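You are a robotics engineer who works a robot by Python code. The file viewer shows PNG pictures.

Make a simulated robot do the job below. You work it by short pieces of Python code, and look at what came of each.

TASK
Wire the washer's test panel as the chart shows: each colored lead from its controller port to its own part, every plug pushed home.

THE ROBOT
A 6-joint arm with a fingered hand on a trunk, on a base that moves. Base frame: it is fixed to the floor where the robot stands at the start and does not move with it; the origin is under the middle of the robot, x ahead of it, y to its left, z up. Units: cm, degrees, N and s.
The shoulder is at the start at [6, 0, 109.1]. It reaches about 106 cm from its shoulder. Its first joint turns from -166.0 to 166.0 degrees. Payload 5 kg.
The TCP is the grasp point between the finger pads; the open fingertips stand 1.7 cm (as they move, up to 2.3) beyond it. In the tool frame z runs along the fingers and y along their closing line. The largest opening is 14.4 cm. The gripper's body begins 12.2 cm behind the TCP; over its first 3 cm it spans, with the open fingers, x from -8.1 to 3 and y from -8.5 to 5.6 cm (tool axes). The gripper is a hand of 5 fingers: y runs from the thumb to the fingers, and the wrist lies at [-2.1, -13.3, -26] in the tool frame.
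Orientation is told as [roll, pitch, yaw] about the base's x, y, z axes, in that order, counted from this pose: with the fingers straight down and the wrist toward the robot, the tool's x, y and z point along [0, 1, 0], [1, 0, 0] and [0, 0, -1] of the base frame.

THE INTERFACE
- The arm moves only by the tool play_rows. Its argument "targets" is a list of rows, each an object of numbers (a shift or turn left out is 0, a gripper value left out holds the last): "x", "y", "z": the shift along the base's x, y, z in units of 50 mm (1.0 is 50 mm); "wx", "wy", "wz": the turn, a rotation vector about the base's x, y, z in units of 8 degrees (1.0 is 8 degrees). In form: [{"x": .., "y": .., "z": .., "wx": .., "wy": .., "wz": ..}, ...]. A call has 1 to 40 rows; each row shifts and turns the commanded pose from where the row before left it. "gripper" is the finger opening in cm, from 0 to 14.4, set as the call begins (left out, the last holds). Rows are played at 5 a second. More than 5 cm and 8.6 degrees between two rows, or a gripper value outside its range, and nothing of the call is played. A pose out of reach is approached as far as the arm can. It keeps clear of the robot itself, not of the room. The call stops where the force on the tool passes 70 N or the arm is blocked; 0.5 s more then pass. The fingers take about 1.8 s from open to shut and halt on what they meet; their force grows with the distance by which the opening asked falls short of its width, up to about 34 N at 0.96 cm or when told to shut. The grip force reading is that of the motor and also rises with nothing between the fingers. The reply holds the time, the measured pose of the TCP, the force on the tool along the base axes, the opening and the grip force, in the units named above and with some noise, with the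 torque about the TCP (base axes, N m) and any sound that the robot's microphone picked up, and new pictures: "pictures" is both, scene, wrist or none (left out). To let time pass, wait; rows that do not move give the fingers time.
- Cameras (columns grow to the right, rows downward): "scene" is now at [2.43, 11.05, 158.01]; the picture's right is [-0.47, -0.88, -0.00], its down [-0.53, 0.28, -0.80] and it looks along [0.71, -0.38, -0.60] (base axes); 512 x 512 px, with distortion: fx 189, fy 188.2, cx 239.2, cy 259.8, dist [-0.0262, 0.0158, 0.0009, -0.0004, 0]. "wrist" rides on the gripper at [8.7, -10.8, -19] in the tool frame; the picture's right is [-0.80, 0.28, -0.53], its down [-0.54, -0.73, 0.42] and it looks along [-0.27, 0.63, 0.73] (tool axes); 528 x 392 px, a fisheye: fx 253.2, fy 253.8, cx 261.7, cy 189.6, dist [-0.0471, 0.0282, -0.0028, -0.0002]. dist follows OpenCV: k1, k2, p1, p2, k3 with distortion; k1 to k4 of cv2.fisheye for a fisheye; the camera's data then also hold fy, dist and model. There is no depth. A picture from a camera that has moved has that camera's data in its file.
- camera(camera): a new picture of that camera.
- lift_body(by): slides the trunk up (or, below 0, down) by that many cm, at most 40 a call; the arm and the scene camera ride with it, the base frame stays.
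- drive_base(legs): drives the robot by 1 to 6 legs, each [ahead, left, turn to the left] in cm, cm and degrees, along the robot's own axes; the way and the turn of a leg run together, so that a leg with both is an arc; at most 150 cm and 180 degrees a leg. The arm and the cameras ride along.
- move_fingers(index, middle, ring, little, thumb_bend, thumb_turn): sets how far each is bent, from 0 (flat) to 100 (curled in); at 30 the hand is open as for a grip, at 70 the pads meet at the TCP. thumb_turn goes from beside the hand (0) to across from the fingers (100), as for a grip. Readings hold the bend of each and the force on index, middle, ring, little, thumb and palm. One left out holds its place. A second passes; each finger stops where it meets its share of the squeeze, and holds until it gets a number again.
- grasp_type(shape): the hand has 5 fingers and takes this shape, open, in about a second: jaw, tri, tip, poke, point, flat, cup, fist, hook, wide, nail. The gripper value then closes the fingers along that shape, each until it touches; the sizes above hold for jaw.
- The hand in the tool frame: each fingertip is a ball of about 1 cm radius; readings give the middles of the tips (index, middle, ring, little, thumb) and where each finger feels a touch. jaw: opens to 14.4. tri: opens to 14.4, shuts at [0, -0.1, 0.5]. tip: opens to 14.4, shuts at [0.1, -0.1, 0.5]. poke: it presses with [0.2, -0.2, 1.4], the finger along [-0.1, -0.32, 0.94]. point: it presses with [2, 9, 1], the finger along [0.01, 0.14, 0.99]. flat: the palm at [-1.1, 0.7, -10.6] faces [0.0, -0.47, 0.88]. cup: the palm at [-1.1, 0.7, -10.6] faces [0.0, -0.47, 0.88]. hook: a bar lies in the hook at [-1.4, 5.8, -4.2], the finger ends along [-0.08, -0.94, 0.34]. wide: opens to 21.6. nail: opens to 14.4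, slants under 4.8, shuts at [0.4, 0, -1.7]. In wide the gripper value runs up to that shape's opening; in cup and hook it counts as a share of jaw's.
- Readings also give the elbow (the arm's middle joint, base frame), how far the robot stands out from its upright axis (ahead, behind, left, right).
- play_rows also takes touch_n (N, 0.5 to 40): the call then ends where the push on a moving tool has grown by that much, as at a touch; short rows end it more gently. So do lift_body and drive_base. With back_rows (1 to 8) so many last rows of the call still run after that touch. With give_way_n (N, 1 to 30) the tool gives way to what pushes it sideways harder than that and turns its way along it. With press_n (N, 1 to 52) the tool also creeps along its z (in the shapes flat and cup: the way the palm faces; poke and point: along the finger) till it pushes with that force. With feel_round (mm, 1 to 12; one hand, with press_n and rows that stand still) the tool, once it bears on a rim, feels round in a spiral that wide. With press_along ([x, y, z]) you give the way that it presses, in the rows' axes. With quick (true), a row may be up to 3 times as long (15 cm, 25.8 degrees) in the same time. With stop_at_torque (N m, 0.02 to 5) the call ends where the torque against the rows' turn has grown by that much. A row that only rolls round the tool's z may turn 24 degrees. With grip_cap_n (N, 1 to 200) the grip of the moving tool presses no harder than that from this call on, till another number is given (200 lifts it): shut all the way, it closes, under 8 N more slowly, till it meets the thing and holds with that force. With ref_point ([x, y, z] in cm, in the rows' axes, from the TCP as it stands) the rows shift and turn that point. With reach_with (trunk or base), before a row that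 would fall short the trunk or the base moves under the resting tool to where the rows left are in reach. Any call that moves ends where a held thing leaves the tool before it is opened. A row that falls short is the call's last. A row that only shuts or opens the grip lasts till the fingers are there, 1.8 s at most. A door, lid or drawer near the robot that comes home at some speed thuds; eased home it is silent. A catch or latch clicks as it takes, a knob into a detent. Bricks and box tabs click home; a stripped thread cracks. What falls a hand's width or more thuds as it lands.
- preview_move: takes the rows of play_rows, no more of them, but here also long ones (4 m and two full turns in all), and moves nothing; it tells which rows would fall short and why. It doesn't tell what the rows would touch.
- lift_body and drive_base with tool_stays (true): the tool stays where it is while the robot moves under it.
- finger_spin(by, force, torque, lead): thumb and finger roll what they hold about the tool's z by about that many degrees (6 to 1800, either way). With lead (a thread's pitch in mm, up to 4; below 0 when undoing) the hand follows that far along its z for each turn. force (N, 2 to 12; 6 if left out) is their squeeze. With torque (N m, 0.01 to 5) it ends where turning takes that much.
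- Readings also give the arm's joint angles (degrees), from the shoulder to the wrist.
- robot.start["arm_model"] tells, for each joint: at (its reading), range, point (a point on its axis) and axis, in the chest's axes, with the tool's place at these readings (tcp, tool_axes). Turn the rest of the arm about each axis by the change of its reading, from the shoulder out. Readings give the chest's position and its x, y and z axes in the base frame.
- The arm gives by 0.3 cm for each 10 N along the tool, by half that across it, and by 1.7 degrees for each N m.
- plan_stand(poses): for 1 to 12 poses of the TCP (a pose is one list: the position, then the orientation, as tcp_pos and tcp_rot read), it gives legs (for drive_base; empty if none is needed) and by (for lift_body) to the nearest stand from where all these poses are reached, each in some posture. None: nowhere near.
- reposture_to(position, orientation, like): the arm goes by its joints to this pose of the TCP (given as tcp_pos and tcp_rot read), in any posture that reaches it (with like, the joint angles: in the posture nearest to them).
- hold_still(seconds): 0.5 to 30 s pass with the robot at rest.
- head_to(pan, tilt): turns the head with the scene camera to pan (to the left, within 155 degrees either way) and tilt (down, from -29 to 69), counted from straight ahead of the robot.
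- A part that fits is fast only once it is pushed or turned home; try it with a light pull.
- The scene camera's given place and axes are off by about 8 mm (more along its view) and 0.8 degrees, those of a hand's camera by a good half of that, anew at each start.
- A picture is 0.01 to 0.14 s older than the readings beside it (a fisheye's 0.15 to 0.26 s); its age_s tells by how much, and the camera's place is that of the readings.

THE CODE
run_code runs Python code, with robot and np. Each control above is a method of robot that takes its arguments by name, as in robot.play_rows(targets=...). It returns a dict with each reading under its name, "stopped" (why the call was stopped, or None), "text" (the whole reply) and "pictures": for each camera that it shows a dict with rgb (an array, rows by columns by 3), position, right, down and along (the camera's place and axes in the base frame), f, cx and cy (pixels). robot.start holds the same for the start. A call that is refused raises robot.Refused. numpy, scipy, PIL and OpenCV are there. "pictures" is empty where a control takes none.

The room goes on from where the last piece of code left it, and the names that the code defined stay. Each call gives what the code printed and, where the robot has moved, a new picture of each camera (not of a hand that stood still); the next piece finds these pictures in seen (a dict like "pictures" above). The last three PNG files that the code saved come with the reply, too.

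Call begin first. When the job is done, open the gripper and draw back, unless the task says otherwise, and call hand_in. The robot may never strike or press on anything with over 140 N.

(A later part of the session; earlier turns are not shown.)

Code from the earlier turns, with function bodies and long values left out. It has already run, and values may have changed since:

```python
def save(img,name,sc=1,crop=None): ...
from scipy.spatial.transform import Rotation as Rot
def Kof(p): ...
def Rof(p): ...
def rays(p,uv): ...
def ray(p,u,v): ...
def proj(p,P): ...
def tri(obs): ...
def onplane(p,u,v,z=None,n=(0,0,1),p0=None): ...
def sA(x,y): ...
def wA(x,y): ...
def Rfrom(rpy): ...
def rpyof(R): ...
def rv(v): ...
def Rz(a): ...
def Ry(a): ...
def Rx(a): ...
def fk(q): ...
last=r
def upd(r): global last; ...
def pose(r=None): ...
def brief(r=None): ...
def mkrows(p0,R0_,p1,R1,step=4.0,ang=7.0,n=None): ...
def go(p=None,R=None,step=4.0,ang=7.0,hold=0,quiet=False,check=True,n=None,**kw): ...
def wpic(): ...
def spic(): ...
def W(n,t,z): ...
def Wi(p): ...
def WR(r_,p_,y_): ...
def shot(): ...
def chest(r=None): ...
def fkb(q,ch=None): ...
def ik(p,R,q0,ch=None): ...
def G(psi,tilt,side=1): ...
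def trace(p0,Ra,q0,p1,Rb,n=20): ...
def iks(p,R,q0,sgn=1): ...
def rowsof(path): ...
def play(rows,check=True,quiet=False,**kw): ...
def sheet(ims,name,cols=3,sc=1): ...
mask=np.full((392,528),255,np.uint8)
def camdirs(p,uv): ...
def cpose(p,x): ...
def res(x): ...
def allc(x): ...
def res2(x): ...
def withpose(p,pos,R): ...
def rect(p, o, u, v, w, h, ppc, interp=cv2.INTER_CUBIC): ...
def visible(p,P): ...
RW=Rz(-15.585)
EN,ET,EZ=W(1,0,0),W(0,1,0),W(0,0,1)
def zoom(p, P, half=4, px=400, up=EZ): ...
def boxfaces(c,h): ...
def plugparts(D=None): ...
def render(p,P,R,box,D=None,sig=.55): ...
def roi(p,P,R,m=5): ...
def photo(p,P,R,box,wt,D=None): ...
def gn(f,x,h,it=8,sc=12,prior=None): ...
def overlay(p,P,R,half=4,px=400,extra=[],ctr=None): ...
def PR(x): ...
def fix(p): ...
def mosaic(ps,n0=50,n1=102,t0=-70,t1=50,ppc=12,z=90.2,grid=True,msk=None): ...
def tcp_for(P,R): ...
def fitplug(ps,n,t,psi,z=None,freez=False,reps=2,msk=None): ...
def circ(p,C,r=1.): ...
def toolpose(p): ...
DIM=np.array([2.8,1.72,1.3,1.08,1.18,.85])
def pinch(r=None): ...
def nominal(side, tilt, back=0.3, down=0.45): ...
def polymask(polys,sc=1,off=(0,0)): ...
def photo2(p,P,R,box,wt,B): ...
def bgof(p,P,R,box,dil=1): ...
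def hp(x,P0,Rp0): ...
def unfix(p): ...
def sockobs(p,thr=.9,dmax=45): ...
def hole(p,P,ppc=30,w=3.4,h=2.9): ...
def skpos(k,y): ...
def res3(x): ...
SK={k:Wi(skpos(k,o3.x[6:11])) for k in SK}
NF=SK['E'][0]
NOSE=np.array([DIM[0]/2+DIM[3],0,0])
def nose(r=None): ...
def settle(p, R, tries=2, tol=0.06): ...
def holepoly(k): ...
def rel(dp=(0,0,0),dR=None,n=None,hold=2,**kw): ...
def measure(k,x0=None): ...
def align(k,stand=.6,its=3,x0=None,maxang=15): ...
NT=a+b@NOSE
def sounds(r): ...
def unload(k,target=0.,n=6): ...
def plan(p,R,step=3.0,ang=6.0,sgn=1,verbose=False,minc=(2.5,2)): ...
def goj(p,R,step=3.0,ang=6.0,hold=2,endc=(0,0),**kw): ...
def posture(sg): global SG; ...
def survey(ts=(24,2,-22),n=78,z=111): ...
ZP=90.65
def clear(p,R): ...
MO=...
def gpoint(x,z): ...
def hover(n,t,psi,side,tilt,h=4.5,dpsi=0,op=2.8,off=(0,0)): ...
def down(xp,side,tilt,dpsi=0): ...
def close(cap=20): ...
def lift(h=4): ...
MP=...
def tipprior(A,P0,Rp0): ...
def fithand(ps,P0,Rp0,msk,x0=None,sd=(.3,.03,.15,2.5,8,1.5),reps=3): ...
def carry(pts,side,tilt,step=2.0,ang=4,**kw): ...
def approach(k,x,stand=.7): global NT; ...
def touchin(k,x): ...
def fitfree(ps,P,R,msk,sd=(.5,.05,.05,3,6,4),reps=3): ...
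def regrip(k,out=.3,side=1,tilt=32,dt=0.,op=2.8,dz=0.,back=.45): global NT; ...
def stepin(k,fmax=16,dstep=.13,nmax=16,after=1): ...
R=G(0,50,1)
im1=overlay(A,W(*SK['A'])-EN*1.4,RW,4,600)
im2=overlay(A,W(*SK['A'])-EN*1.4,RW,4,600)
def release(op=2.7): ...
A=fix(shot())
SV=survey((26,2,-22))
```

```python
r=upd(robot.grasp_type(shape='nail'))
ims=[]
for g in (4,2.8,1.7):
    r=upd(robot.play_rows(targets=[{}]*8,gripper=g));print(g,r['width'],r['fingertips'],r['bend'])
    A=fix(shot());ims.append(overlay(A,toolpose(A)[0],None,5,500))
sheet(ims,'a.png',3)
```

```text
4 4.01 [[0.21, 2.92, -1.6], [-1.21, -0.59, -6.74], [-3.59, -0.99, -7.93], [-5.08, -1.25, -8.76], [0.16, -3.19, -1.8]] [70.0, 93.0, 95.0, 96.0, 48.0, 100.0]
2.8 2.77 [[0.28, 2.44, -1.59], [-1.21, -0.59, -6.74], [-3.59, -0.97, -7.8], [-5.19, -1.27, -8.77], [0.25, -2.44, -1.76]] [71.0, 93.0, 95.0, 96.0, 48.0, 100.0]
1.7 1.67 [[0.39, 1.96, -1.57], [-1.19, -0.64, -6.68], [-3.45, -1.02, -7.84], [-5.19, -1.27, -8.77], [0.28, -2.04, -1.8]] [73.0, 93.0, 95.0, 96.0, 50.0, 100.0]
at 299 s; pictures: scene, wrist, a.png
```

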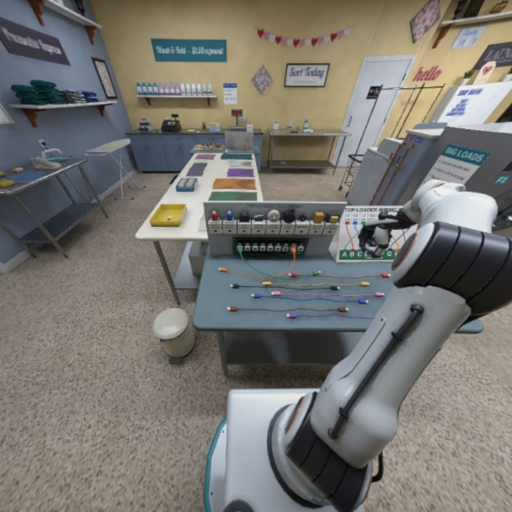

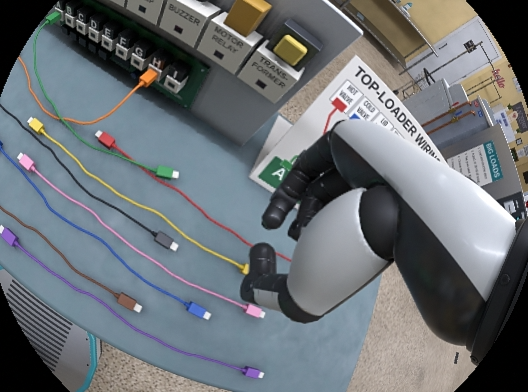

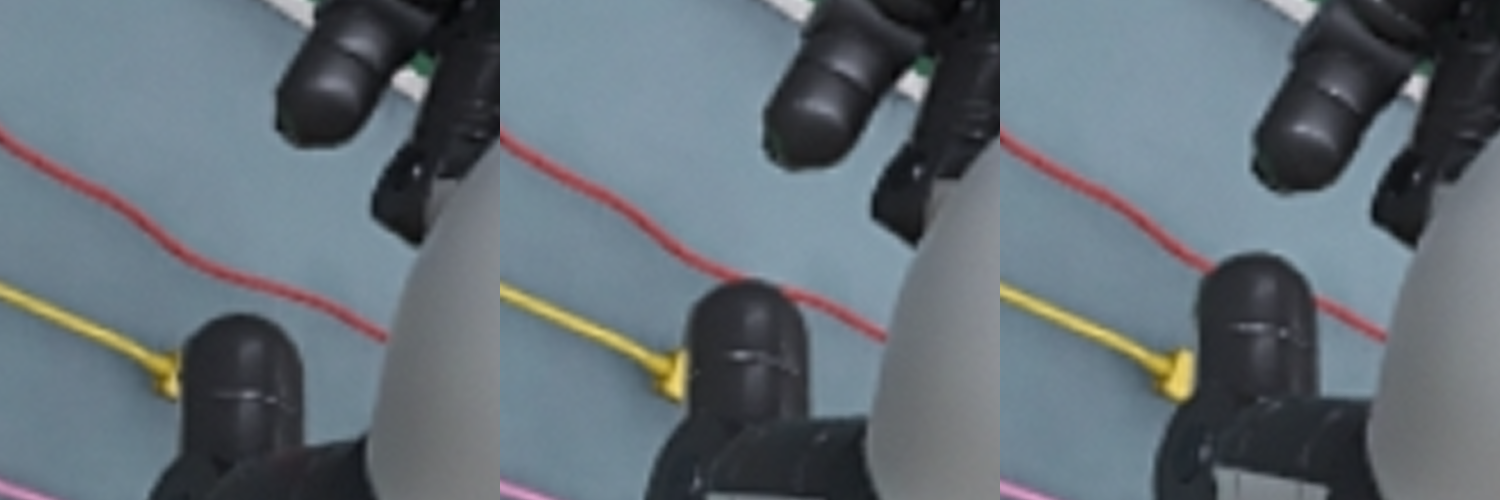

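```python
r=upd(robot.grasp_type(shape='tip'));r=upd(robot.play_rows(targets=[{}]*9,gripper=2.8));print(r['width'])
for P,psi,tl,sd in (((62,42,91.4),-160,0,-1),((62,42,91.4),200,40,1),((62,42,91.4),180,40,1),((68,6,110),-110,0,-1)):
    R=G(psi,tl,sd);print(iks(tcp_for(W(*P),R),R,last['joint angles']))
x,e=fitplug([SV[2],SV[1]],86.8,-9.7,-70);print(x,e)
R=G(x[3],0,-1);goj(tcp_for(W(84,-9,103),R),R)
A,xp=hover(x[0],x[1],x[3],-1,0,h=3)
sheet([overlay(A,*PR(xp),5,600)],'a.png',1)
```

```text
2.77
[-49.03  27.03   0.   107.12 -57.63  83.08 114.75]
[ -18.52   53.1     0.     74.14   -0.39  112.94 -125.75]
[ -13.15   45.58    0.     88.2    16.86   96.1  -113.75]
[ 10.66 -16.29   0.   129.36 -21.27  35.81   9.46]
[ 86.48  -9.76  90.65 -67.59] 12.49480973364861
t 305.4 pos [78.65, -31.34, 103.26] rot [-0.1, 0.0, 6.7] F [0.66, 0.54, -0.37] M [0.01, 0.01, -0.03] w 2.77 gf 0.1 ff [0.0, 0.0, 0.0, 0.0, 0.0, 0.0] q [31.7, 27.7, 0.0, 87.7, 25.6, 55.8, -91.3] 
plug [ 86.29  -9.76  90.65 -59.84] 12.090263560275757 q [30.9, 36.8, 0.0, 86.4, 33.1, 48.5, -96.0]
at 307 s; pictures: scene, wrist, a.png
```

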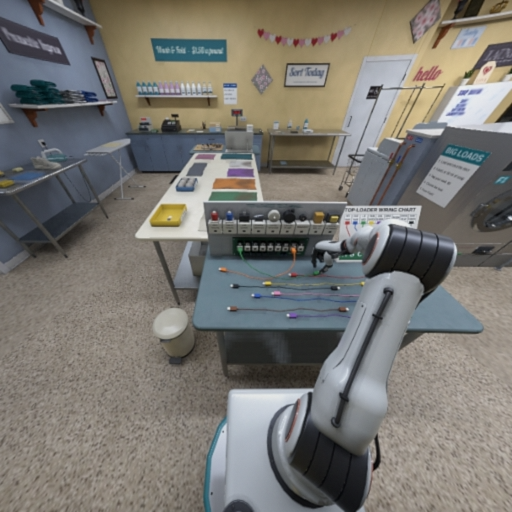

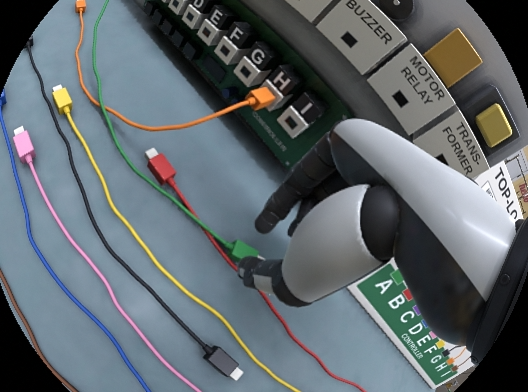

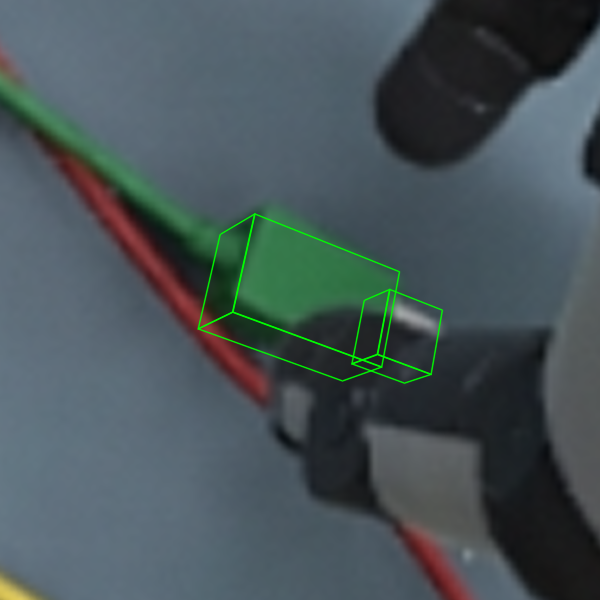

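```python
def fitplug(ps,n,t,psi,z=None,freez=False,reps=3,msk=None):
    x=np.array([n,t,ZP if z is None else z,psi],float);msk=mask if msk is None else msk
    for rep in range(reps):
        B=[roi(p,*PR(x),m=6) for p in ps];Wt=[(msk[b[1]:b[3],b[0]:b[2]]>0)*1. for b in B]
        if rep==0: f=lambda x:np.concatenate([photo(p,*PR(x),b,w) for p,b,w in zip(ps,B,Wt)])
        else:
            Bg=[bgof(p,*PR(x),b) for p,b in zip(ps,B)];f=lambda x:np.concatenate([photo2(p,*PR(x),b,w,g) for p,b,w,g in zip(ps,B,Wt,Bg)])
        x,e=gn(f,x,[.04,.04,.04,1.5],10,prior=(x.copy(),[5,5,5 if freez else 1e-4,90]))
    return x,e
def hover(n,t,psi,side,tilt,h=4,dpsi=0,op=2.8,shift=1.6):
    x=np.array([n,t,ZP,psi]);R=G(psi+dpsi,tilt,side)
    goj(tcp_for(gpoint(x,91.3+h)-R[:,1]*shift,R),R,hold=3,gripper=op,quiet=True)
    A=fix(shot());x,e=fitplug([A],n,t,psi,msk=MO,reps=3);print('plug',x,round(e,1),'q',last['joint angles'])
    return A,x
A,xp=hover(86.48,-9.76,-67.6,-1,0,h=3.5);im1=overlay(A,*PR(xp),4,600)
down(xp,-1,0);A3=fix(shot())
sheet([im1,overlay(A3,*PR(xp),4,600)],'a.png',2)
```

```text
plug [ 86.43  -9.74  90.65 -66.1 ] 8.6 q [32.2, 35.4, 0.0, 87.8, 32.6, 49.9, -97.7]
t 313.2 pos [80.65, -32.34, 91.76] rot [0.3, 0.2, 8.2] F [0.4, 0.2, 0.7] M [-0.02, -0.03, 0.03] w 2.77 gf 0.1 ff [0.7, 0.0, 0.0, 0.0, 0.0, 0.0] q [31.1, 39.9, 0.0, 85.6, 34.9, 48.1, -99.5] STOP:stopped in row 11: the force on the tool changed by as much as was asked; the commanded pose now lies on the row's line, as far along as the tool got
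   >> touch: [[0.38, 2.63, 1.8], -, -, -, -]
   >> stopped in row 11: the force on the tool changed by as much as was asked; the commanded pose now lies on the row's line, as far along as the tool got
down [86.26 -9.5  91.31] want [86.31 -9.47 91.2 ] F [ 0.01 -0.58  0.58] [0.01, -0.04, 0.03] [1.5, 0.1, 0.1, 0.0, 0.0, 0.0] [0.05, 2.43, 0.53] [-0.02, -2.52, 0.42]
at 314 s; pictures: scene, wrist, a.png
```

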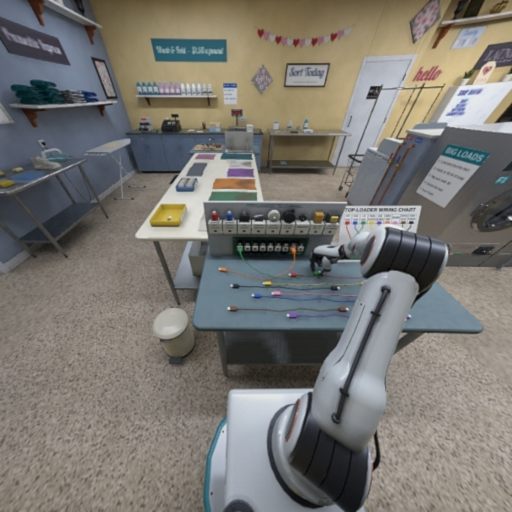

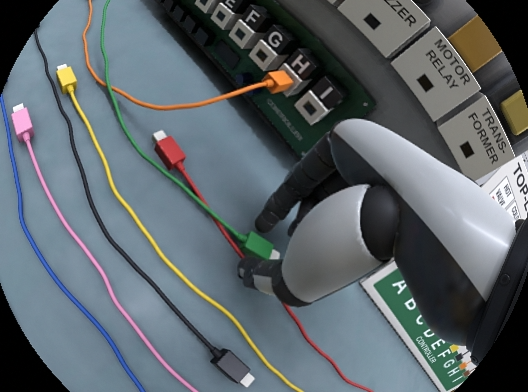

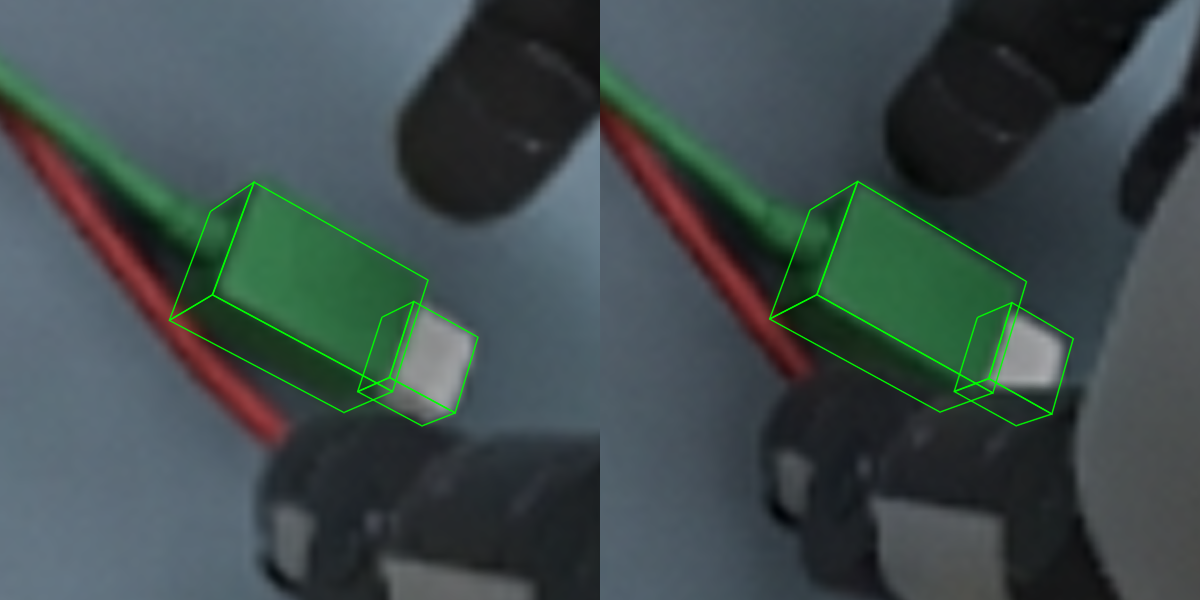

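```python
ZT=89.96;ZP=90.62
def grab(cap=20,h=3.2,press=4):
    r=upd(robot.play_rows(targets=[{}]*5,press_n=press,press_along=[0,0,-1]))
    close(cap);lift(h)
    return fix(shot())
A=grab()
save(overlay(A,toolpose(A)[0],None,7,700),'a.png')
```

```text
closed [86.51 -9.25 91.41] 0.82 [26.4, 0.0, 0.0, 0.1, 20.4, 0.0] [[0.18, 1.16, 0.87], None, None, None, [-0.17, -0.85, 0.55]] [1.4  0.75 6.27]
lifted [86.3  -9.5  94.35] 0.81 [21.2, 0.1, 0.0, 0.1, 21.0, 0.0] [[0.13, 0.89, 0.63], None, None, None, [-0.03, -0.89, 0.55]] [0.08, 1.62, 0.52] [-0.06, -1.72, 0.39] None
at 319 s; pictures: scene, wrist, a.png
```

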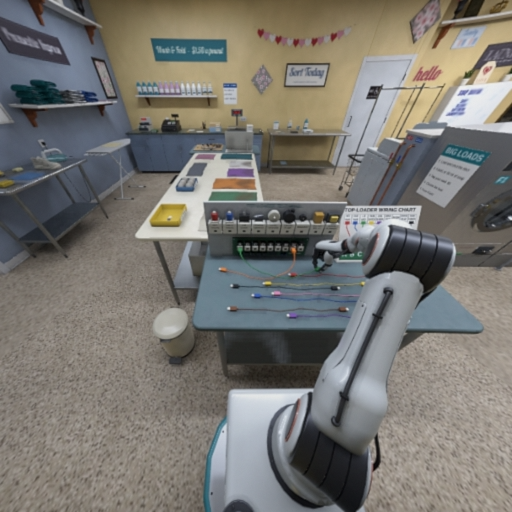

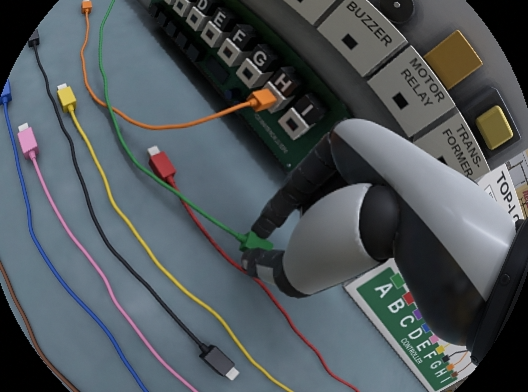

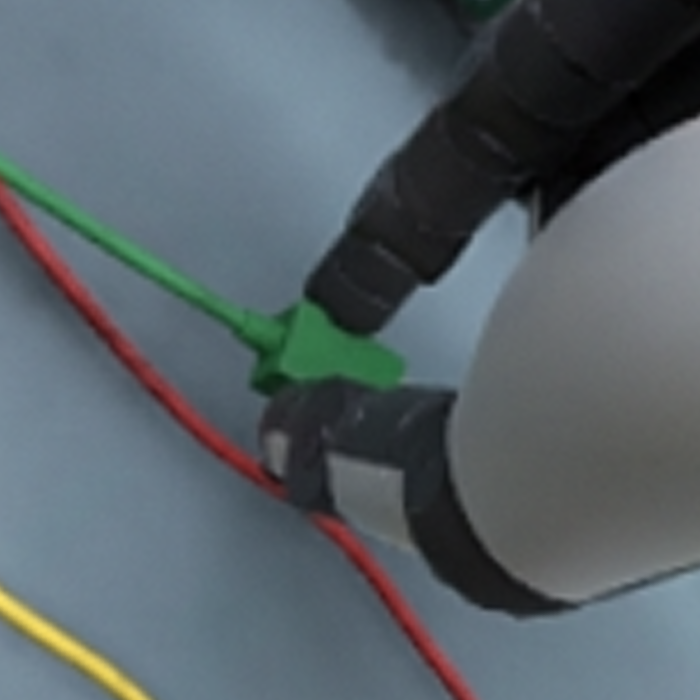

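```python
def carry(pts,side,tilt,step=2.0,ang=4,**kw):
    for n,t,z,psi in pts:
        R=G(psi,tilt,side);r=goj(tcp_for(W(n,t,z),R),R,step=step,ang=ang,hold=0,quiet=True,**kw)
        print('carry',pinch(),r['width'],r['finger forces'][0],Wi(r['contact_force']),r['joint angles'])
        if r['stopped'] or r['finger forces'][0]<2: raise RuntimeError('lost/stopped')
carry([(82,-4,107,-80),(67,5,110,-115),(57,25,109,-150),(60,41,104,-165)],-1,0)
A=fix(shot());save(spic()['rgb'],'b.png',5,(180,220,340,340))
carry([(61,42,94,-165)],-1,0)
A=fix(shot());save(A['rgb'],'a.png',1.5)
```

```text
carry [ 82.15  -4.03 106.96] 0.81 21.0 [ 0.22 -0.04 -0.4 ] [26.2, 16.0, 0.0, 98.3, 21.2, 45.5, -68.3]
carry [ 67.08   5.04 109.92] 0.79 20.9 [ 0.66  0.6  -0.5 ] [10.5, -17.6, 0.0, 130.7, -27.4, 36.9, 18.1]
carry [ 56.73  24.99 109.13] 0.79 21.0 [ 0.6  -0.66 -0.8 ] [-38.4, -14.8, 0.0, 129.5, -64.7, 90.4, 85.6]
carry [ 60.05  41.05 103.85] 0.66 20.5 [-0.75  0.83 -0.3 ] [-49.3, 15.1, 0.0, 104.1, -61.2, 102.3, 102.7]
carry [61.02 41.89 93.95] 0.7 20.8 [ 0.19 -0.67 -0.5 ] [-49.1, 24.7, 0.0, 106.0, -56.7, 89.1, 114.0]
at 335 s; pictures: scene, wrist, b.png, a.png
```

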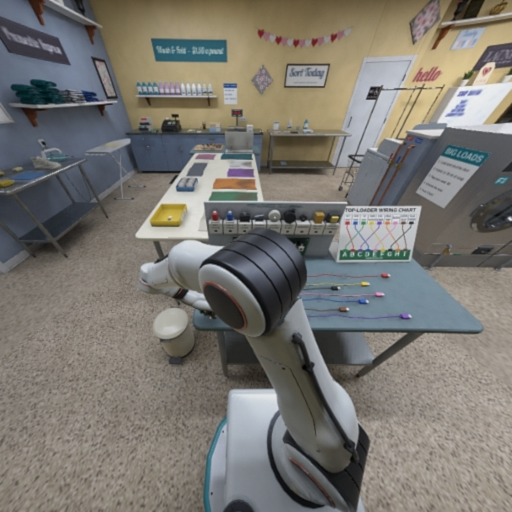

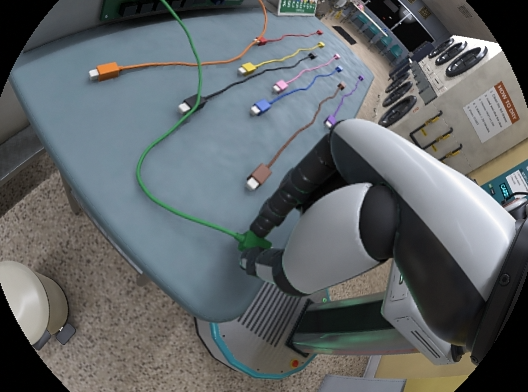

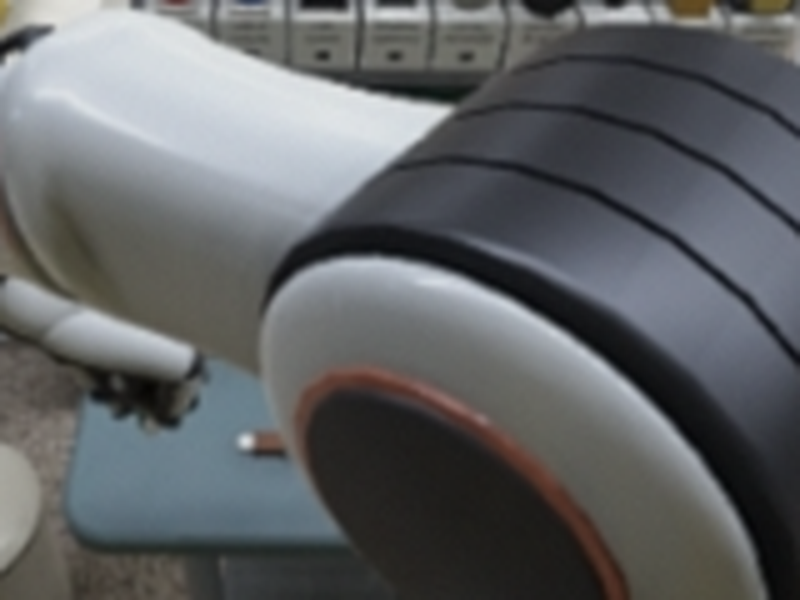

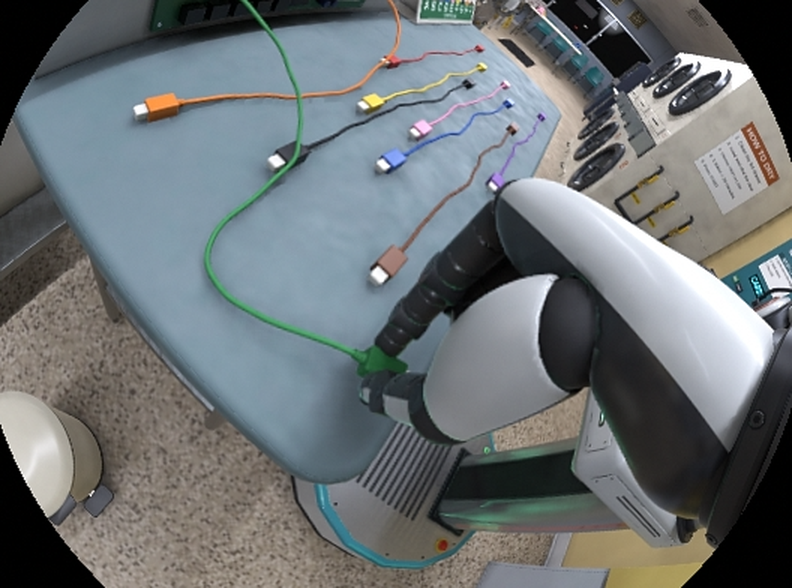

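```python
def putdown():
    r=play(mkrows(np.zeros(3),np.eye(3),[0,0,90.9-pinch()[2]],np.eye(3),n=10),check=False,quiet=True,touch_n=2.5)
    r=upd(robot.play_rows(targets=[{}]*5,gripper=2.8));rel([0,0,4]);print(pinch())
carry([(62.5,42.5,93,-168)],-1,0)
putdown()
goj(W(66,36,108),WR(0,0,-30),quiet=True);A=fix(shot())
SV=[A]+survey((26,0));save(mosaic(SV,z=90.4,t0=-50),'a.png')
```

```text
carry [62.36 42.57 93.12] 0.7 20.7 [-0.41  0.72 -0.2 ] [-48.1, 28.3, 0.0, 102.1, -56.4, 90.6, 114.1]
t 338.4 pos [71.54, 24.07, 91.94] rot [-0.1, 0.0, -93.3] F [-0.4, 0.0, 0.8] M [-0.01, 0.0, 0.02] w 0.7 gf 20.4 ff [20.9, 0.1, 0.0, 0.1, 21.0, 0.1] q [-48.0, 29.8, 0.0, 102.4, -55.9, 88.4, 115.8] STOP:stopped in row 9: the force on the tool changed by as much as was asked; the commanded pose now lies on the row's line, as far along as the tool got
   >> touch: [[0.29, 0.91, 0.6], -, -, -, [0.14, -0.88, 0.51]]
   >> stopped in row 9: the force on the tool changed by as much as was asked; the commanded pose now lies on the row's line, as far along as the tool got
[62.45 42.53 95.62]
at 350 s; pictures: scene, wrist, a.png
```

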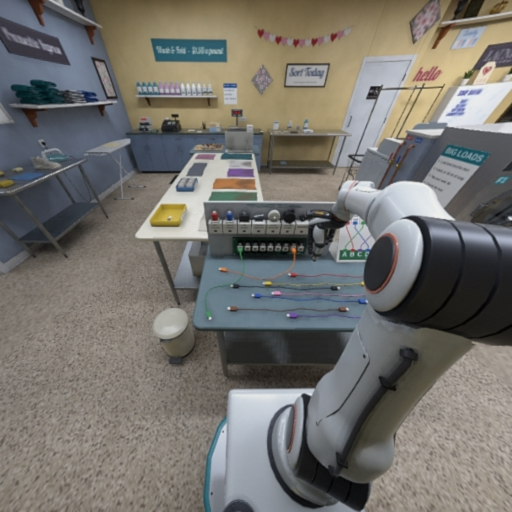

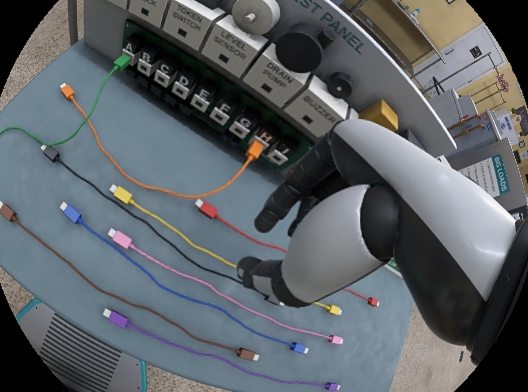

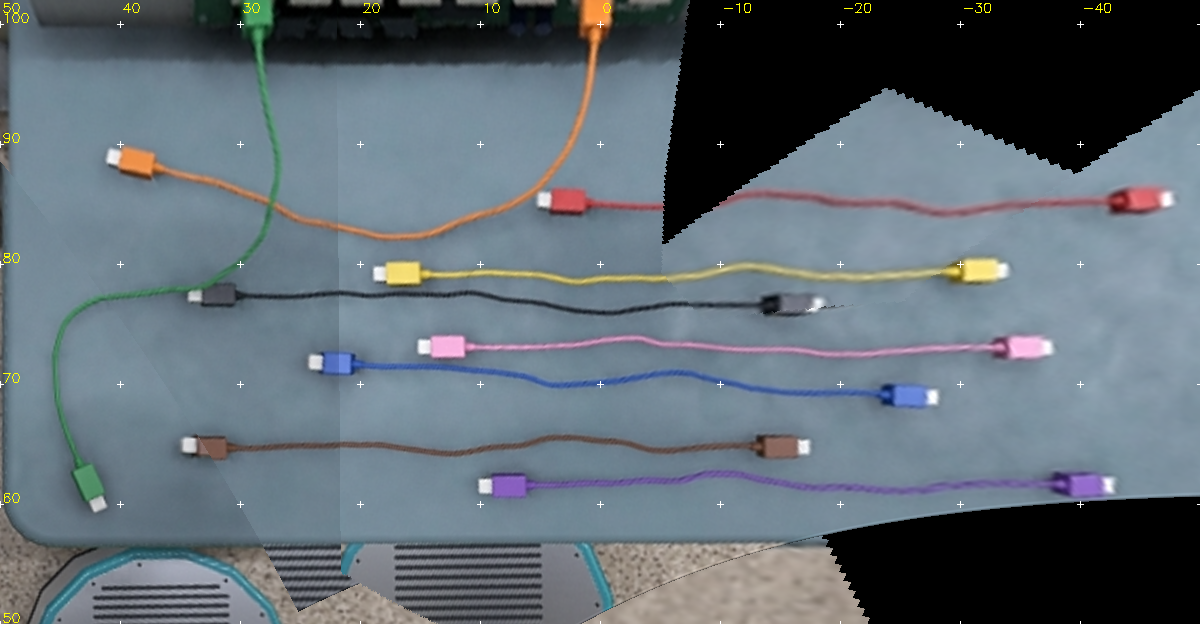

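```python
TL=42
R=G(90,TL,1);goj(tcp_for(W(82,1,102),R),R)
A,xp=hover(85.2,2.6,90,1,TL);im1=overlay(A,*PR(xp),4,500)
down(xp,1,TL);A3=fix(shot());im2=overlay(A3,*PR(xp),4,500)
A=grab();P0,Rp0=nominal(1,TL,down=.6);MSK=MP
x,e,wp=fithand([A],P0,Rp0,MSK);print(tipprior(A,P0,Rp0),x,e)
sheet([im1,im2,overlay(A,*wp(A,x),4,500)],'a.png',3)
```

```text
t 352.5 pos [79.08, -21.41, 102.04] rot [41.8, 0.1, -15.3] F [0.09, -0.49, -0.17] M [0.0, -0.02, 0.01] w 2.89 gf 0.2 ff [0.0, 0.0, 0.0, 0.0, 0.1, 0.0] q [35.7, 31.4, 0.0, 96.1, 46.1, 69.7, -79.3] 
plug [85.04  2.53 90.62 88.46] 3.5 q [33.6, 38.4, 0.0, 95.7, 52.9, 64.8, -83.9]
t 358.7 pos [82.4, -21.05, 91.68] rot [41.8, -0.1, -17.1] F [-0.3, -0.9, 1.3] M [0.01, 0.06, -0.01] w 2.86 gf 0.1 ff [0.0, 0.0, 0.0, 0.0, 1.6, 0.0] q [33.0, 43.1, 0.0, 94.0, 57.1, 61.8, -86.3] STOP:stopped in row 10: the force on the tool changed by as much as was asked; the commanded pose now lies on the row's line, as far along as the tool got
   >> touch: [-, -, -, -, [-0.81, -2.82, 1.79]]
   >> stopped in row 10: the force on the tool changed by as much as was asked; the commanded pose now lies on the row's line, as far along as the tool got
down [84.95  2.1  91.51] want [85.03  2.23 91.2 ] F [-0.09 -0.44  2.91] [0.01, 0.06, -0.01] [0.0, 0.0, 0.1, 0.0, 2.1, 0.1] [0.12, 2.42, 0.59] [-0.04, -2.52, 0.46]
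closed [84.96  2.21 91.48] 1.3 [18.1, 0.1, 0.1, 0.0, 20.3, 0.0] [[0.07, 0.7, 0.5], None, None, None, [0.0, -1.18, 0.63]] [-0.98 -0.17  3.02]
lifted [85.03  2.29 94.44] 1.26 [8.8, 0.0, 0.1, 0.0, 8.8, 0.0] [[0.07, 0.71, 0.73], None, None, None, [0.08, -1.13, 0.41]] [0.16, 1.48, 0.66] [0.04, -1.86, 0.41] None
[ 0.09  0.09 -0.18  1.81  0.    4.4 ] [ 0.14  0.07 -0.31  1.75  2.84  2.52] 7.18632260952098
at 365 s; pictures: scene, wrist, a.png
```

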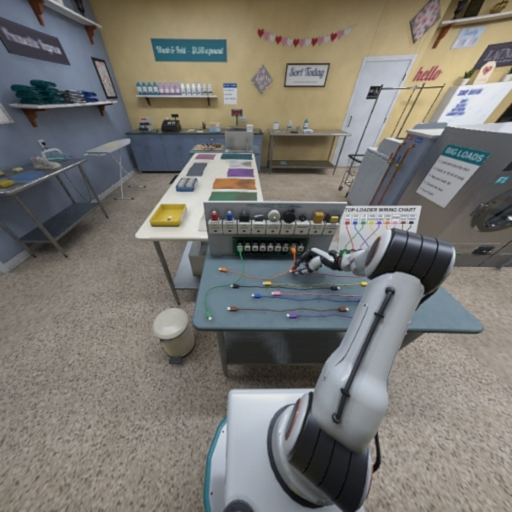

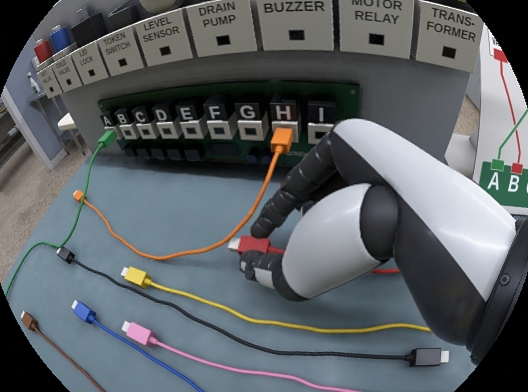

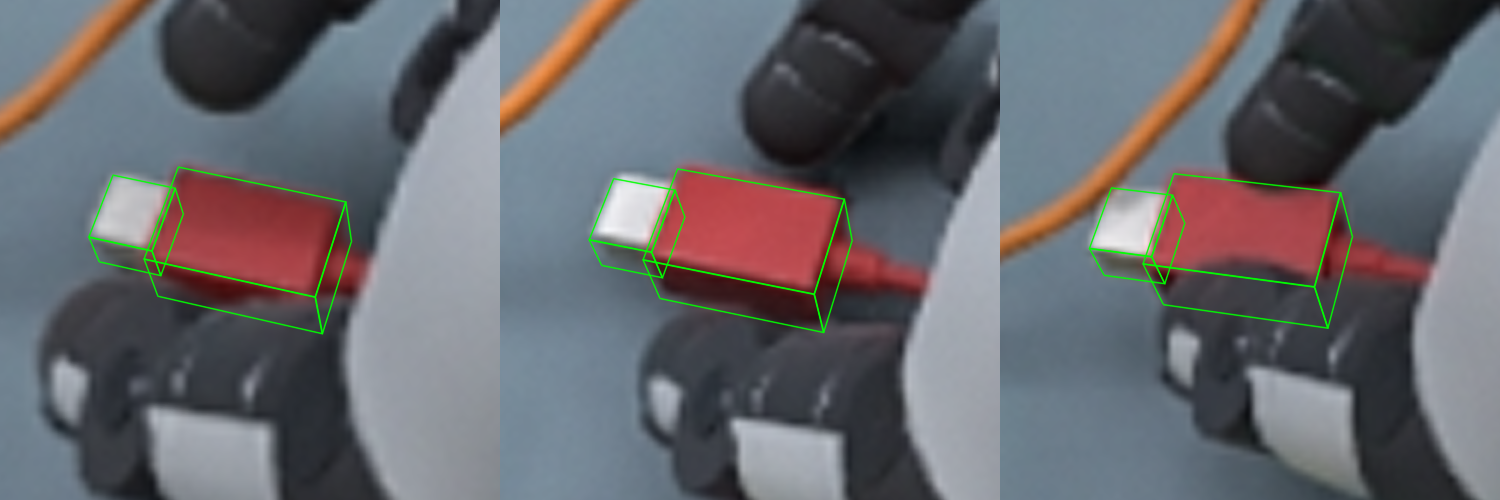

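```python
carry([(82,4,100,88),(82,19,102,50),(89,25.9,99.4,0)],1,TL)
A,x,P,Rp=approach('B',x);im1=overlay(A,P,Rp,4,600,extra=[holepoly(k) for k in 'BC'])
A,x,P,Rp,d=touchin('B',x)
sheet([im1,overlay(A,P,Rp,4,600,extra=[holepoly(k) for k in 'BC'])],'a.png',2)
```

```text
carry [ 81.86   4.02 100.  ] 1.19 17.8 [-0.25 -0.59  0.  ] [33.1, 29.5, 0.0, 102.1, 52.7, 63.6, -80.1]
lin 0 0 14 clear [9.97 9.07] q1 [   3.    6.    0.  133.  163.   15. -117.]
carry [ 82.19  18.89 102.24] 1.2 8.3 [-0.65 -0.28  0.3 ] [3.4, 5.9, 0.0, 133.1, 160.7, 15.3, -115.0]
hyb 10 5 35 clear [9.37 4.63] q1 [-27.  30.   0. 103. -87.  67. 160.]
carry [88.89 25.89 99.12] 1.38 8.7 [ 0.16 -0.58  0.  ] [-26.9, 29.9, 0.0, 103.3, -87.1, 66.7, 160.6]
clear at home [9.2 1.8]
inhand [ 0.27  0.09 -0.22 -0.08 -1.78 -0.23] 5.9 nose [-1.53  0.06  0.23] ang [-0.72 -1.91  0.56] tips [0.19 1.41 0.58] [ 0.2  -1.94  0.44]
inhand [ 0.25  0.09 -0.18  1.8  -0.28 -0.81] 6.8 nose [-0.55  0.03 -0.05] ang [ 2.17  1.45 -0.59] tips [0.11 1.48 0.51] [ 0.2  -1.94  0.44]
inhand [ 0.25  0.08 -0.28  1.13  0.85 -0.88] 6.5 nose [-0.75  0.01 -0.17] ang [-0.76  1.12 -0.05] tips [0.11 1.48 0.51] [ 0.2  -1.94  0.44]
t 386.4 pos [97.16, -0.52, 99.58] rot [41.6, -2.0, -104.7] F [-1.9, 0.0, -1.4] M [-0.02, 0.03, -0.03] w 1.33 gf 14.0 ff [13.3, 0.1, 0.0, 0.0, 12.7, 0.1] q [-24.7, 36.0, 0.0, 93.5, -87.3, 67.4, 154.1] STOP:stopped in row 10: the force on the tool changed by as much as was asked; the commanded pose now lies on the row's line, as far along as the tool got
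   >> touch: [[0.11, 0.79, 0.52], -, -, -, [0.12, -1.04, 0.37]]
   >> stopped in row 10: the force on the tool changed by as much as was asked; the commanded pose now lies on the row's line, as far along as the tool got
touch: kin [ 0.38 -0.1   0.01] vis [ 0.13 -0.23 -0.4 ] [-2.89 10.42 -2.43] inhand [ 0.08  0.09 -0.21 -0.89 10.13 -3.06] 5.6 F [-1.7  -0.49 -0.75] M [0.01 0.04 0.03]
at 387 s; pictures: scene, wrist, a.png
```

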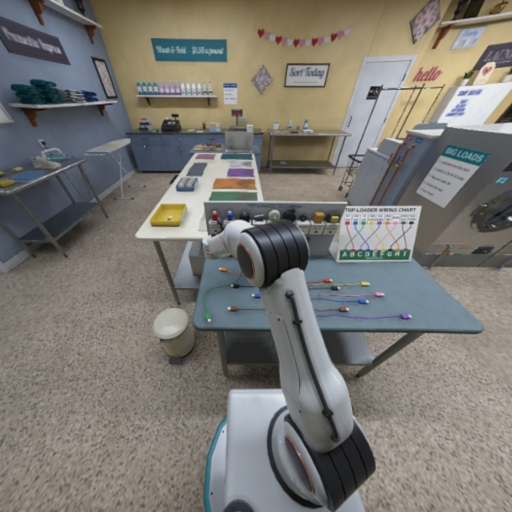

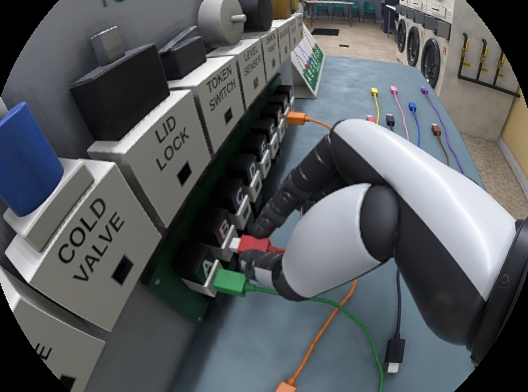

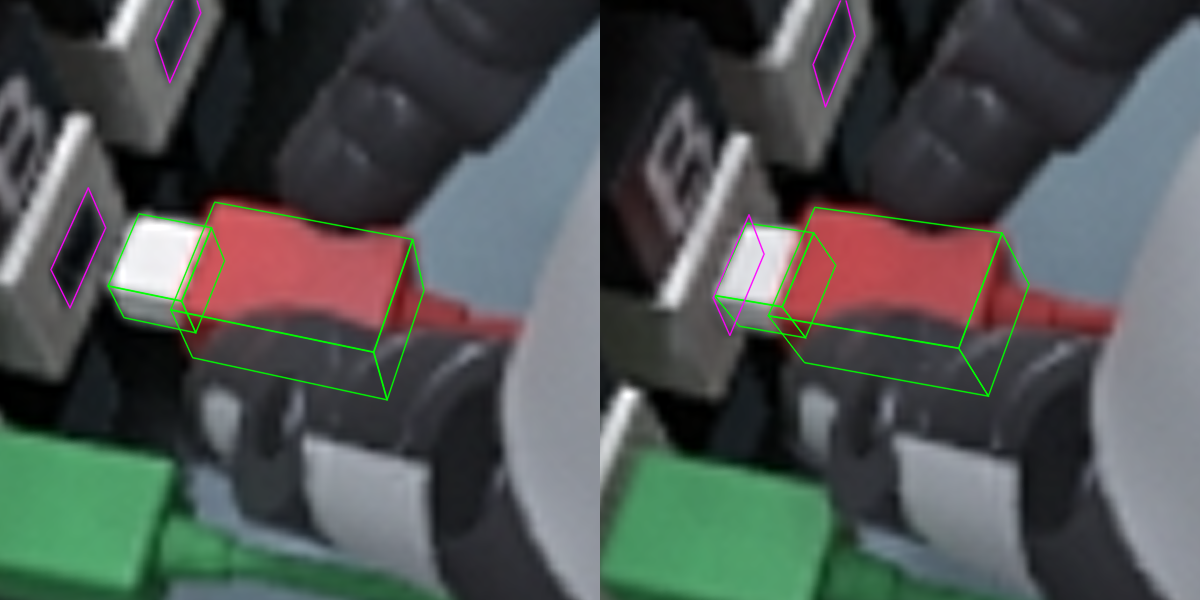

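```python
_render=render;CLIP=False
def render(p,P,R,box,D=None,sig=.55):
    if CLIP:
        D=DIM.copy();fr=Wi(P+R[:,0]*DIM[0]/2)[0];D[3]=float(np.clip((NF-fr)/max(.5,R[:,0]@EN),.02,DIM[3]))
    return _render(p,P,R,box,D,sig)
def measure(k,x0=None,clip=False):
    global CLIP
    A=fix(shot());CLIP=clip
    try: x,e,wp=fithand([A],P0,Rp0,MSK,x0)
    finally: CLIP=False
    P,Rp=wp(A,x);N=P+Rp@NOSE
    return A,x,e,P,Rp,Wi(N)-SK[k],np.degrees(Rot.from_matrix(RW.T@Rp).as_rotvec())
def touchin(k,x):
    r=play(mkrows(np.zeros(3),np.eye(3),W(1.7,0,0),np.eye(3),n=12),check=False,quiet=True,touch_n=3)
    A,x,e,P,Rp,d,ang=measure(k,x,True);print('touch: kin',nose()-SK[k],'vis',d,ang,'inhand',x,round(e,1),'F',Wi(last['mean force']),'M',Wi(last['moment']))
    return A,x,P,Rp,d
def play(rows,check=True,quiet=False,**kw):
    while rows:
        ch,rows=rows[:40],rows[40:]
        if check:
            t=robot.preview_move(targets=ch)['text']
            if 'every row is in reach' not in t: raise RuntimeError(t)
        r=upd(robot.play_rows(targets=ch,**kw))
        if r['stopped']: break
    if not quiet or (r['stopped'] and not('touch_n' in kw and 'as much as was asked' in r['stopped'])): brief(r)
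    elif sounds(r) : print(sounds(r))
    return r
x=np.array([.25,.08,-.25,1.1,.8,-.9])
A,x,e,P,Rp,d,ang=measure('B',x,True);print(x,e,d,ang);im1=overlay(A,P,Rp,4,600)
stepin('B',fmax=5.5,nmax=5)
A,x,e,P,Rp,d,ang=measure('B',x,True);print(x,e,d,ang)
sheet([im1,overlay(A,P,Rp,4,600)],'a.png',2)
```

```text
[ 0.06  0.21 -0.05 -1.02  5.88 -1.9 ] 5.9433706807774636 [ 0.17 -0.05 -0.1 ] [-3.01  6.2  -1.19]
0.53:(-2,-1,-0|0.0) 0.50:(-5,-1,0|-0.1) 0.54:(-6,-1,1|-0.1)
snap False tips [0.19, 1.43, 0.58] [0.04, -1.81, 0.39] M [ 0.01  0.01 -0.01] w 1.35 19.7
[ 0.12  0.03 -0.27 -0.54  5.5   0.98] 5.221780238312407 [ 0.35 -0.09 -0.3 ] [-2.49  5.9   1.68]
at 390 s; pictures: scene, wrist, a.png
```

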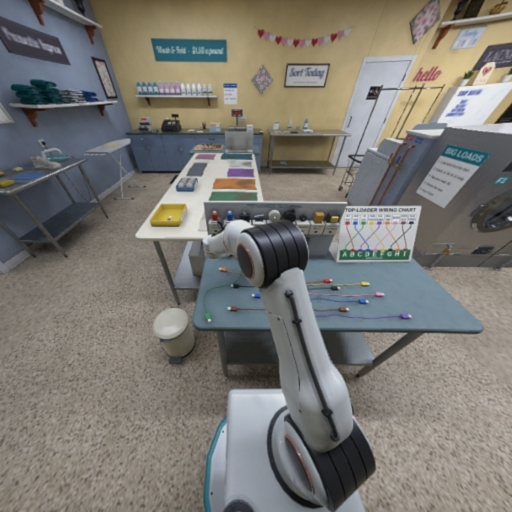

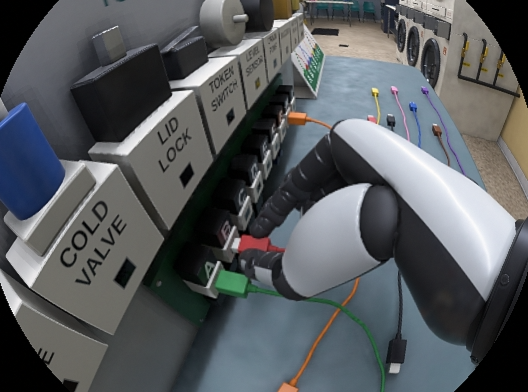

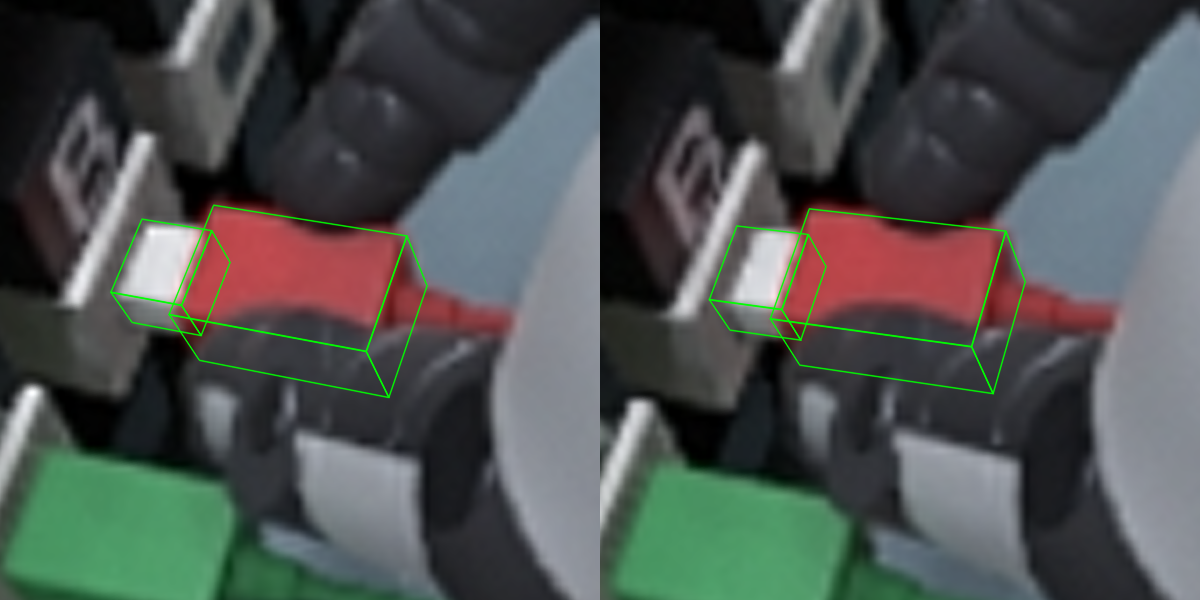

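```python
rel(W(0,0,-.08),n=1)
stepin('B',fmax=8.5,nmax=4)
A,x,e,P,Rp,d,ang=measure('B',x,True);print(x,e,d,ang);im1=overlay(A,P,Rp,4,600)
unload('B',-.5)
def shiftgrip(k,op=2.2,cap=20,dz=0.05,dn=0):
    global NT
    r=upd(robot.play_rows(targets=[{}]*3,gripper=op));print('open',r['width'],r['finger forces'],Wi(r['mean force']))
    p=pinch();dz_=SK[k][2]+dz-p[2]
    r=rel(W(dn,0,dz_),n=3,hold=2);print('lowered',pinch()-SK[k],r['width'],r['finger forces'],Wi(r['mean force']))
    A=fix(shot())
    close(cap);R=pose()[1];NT=NT+R.T@W(-dn,0,-dz_)
    return A
A=shiftgrip('B',dn=-.15);im2=overlay(A,P,Rp,4,600)
A=fix(shot());sheet([im1,im2,overlay(A,P,Rp,4,600)],'a.png',3)
```

```text
0.71:(-7,-0,1|-0.0) 0.71:(-8,0,1|-0.0) 0.78:(-10,-0,0|-0.0)
snap False tips [0.19, 1.43, 0.58] [0.14, -1.78, 0.39] M [0.01 0.01 0.02] w 1.31 20.0
[ 0.05  0.15 -0.03  0.75  3.66  0.79] 5.43977676797615 [0.63 0.1  0.1 ] [-1.1   4.16  1.56]
unload [ 0.62  0.08 -0.04] [-1.41  0.71 -0.35] []
open 2.3 [0.2, 0.0, 0.1, 0.0, 1.9, 0.0] [-0.47 -0.57  0.27]
lowered [-2.43 -0.23  0.44] 2.14 [0.1, 0.0, 0.0, 0.0, 4.7, 0.0] [ 0.06 -2.9   2.86]
closed [94.2  25.58 98.47] 0.97 [20.0, 0.0, 0.0, 0.1, 17.5, 0.1] [[0.41, 0.85, 0.63], None, None, None, [0.07, -0.95, 0.35]] [-0.95 -2.33  0.58]
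at 404 s; pictures: scene, wrist, a.png
```

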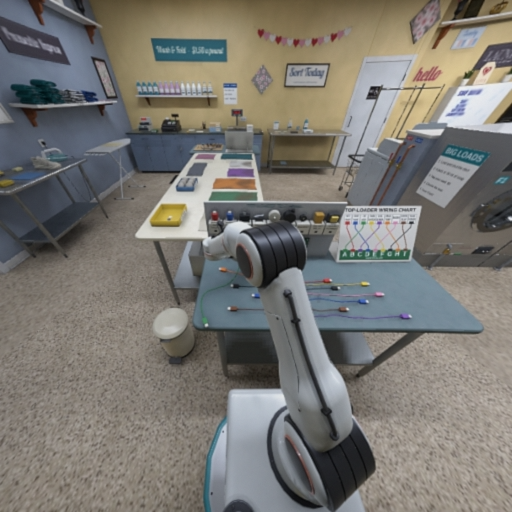

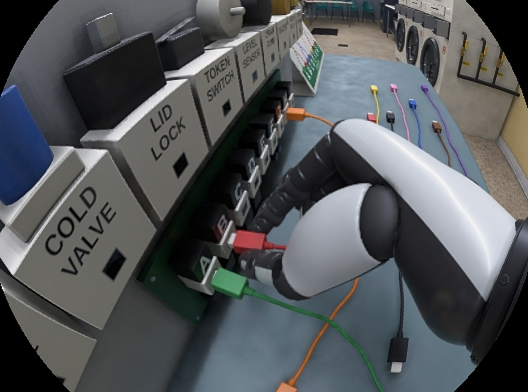

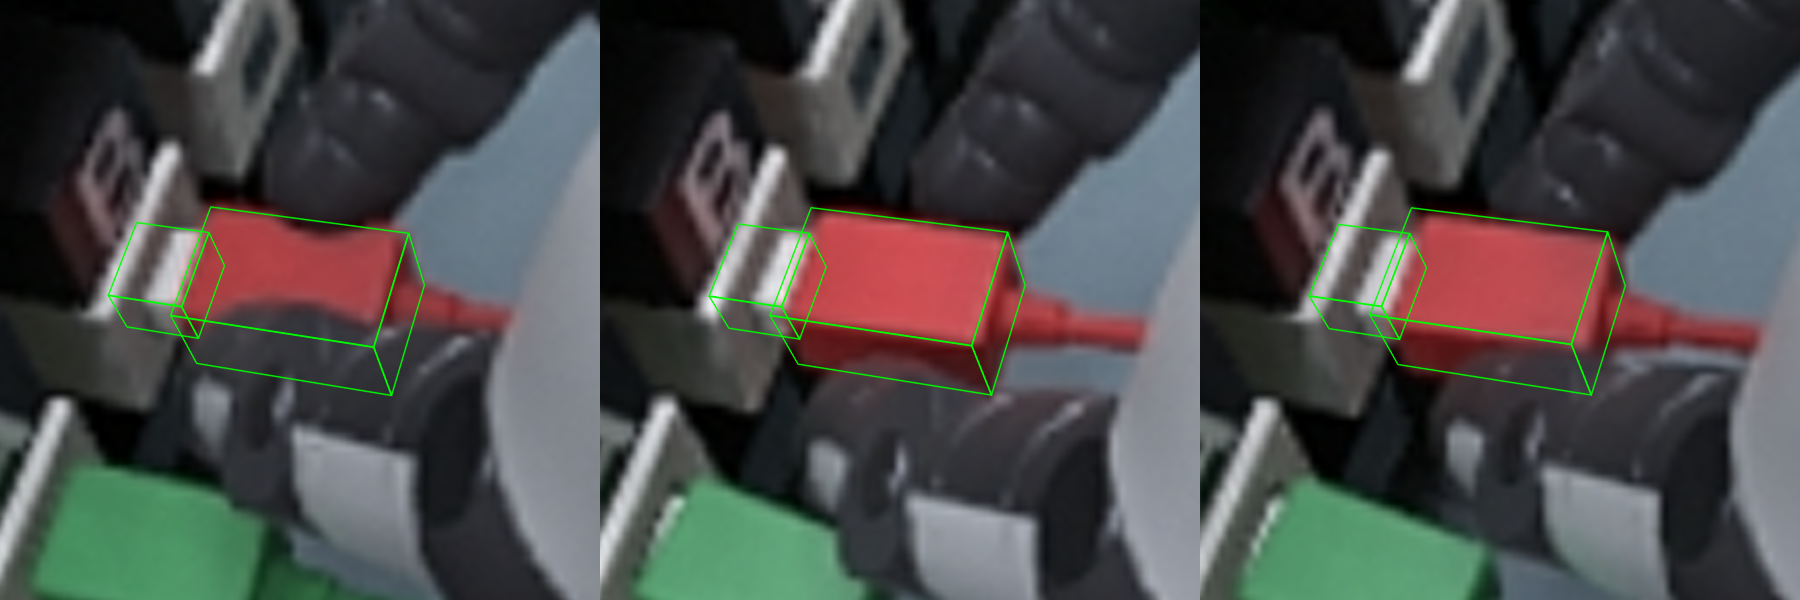

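```python
sn=stepin('B',fmax=16,nmax=12)
A=fix(shot());im1=overlay(A,W(*SK['B'])-EN*1.4,RW,5,600)
sheet([im1],'a.png',1)
```

```text
['heard: snap']
0.72:(-5,-2,0|-0.2) 0.51:(-7,-2,-0|-0.4) 0.75:(-8,0,-0|-0.3) 0.82:(-9,1,0|-0.1) 0.85:(-10,1,-0|-0.1) 1.11:(-10,0,0|-0.1) 1.22:(-9,1,-0|-0.1)heard: snap 1.23:(-11,1,1|-0.1)
snap True tips [0.11, 1.29, 0.6] [0.01, -1.91, 0.35] M [0.01 0.03 0.04] w 0.91 19.9
at 411 s; pictures: scene, wrist, a.png
```

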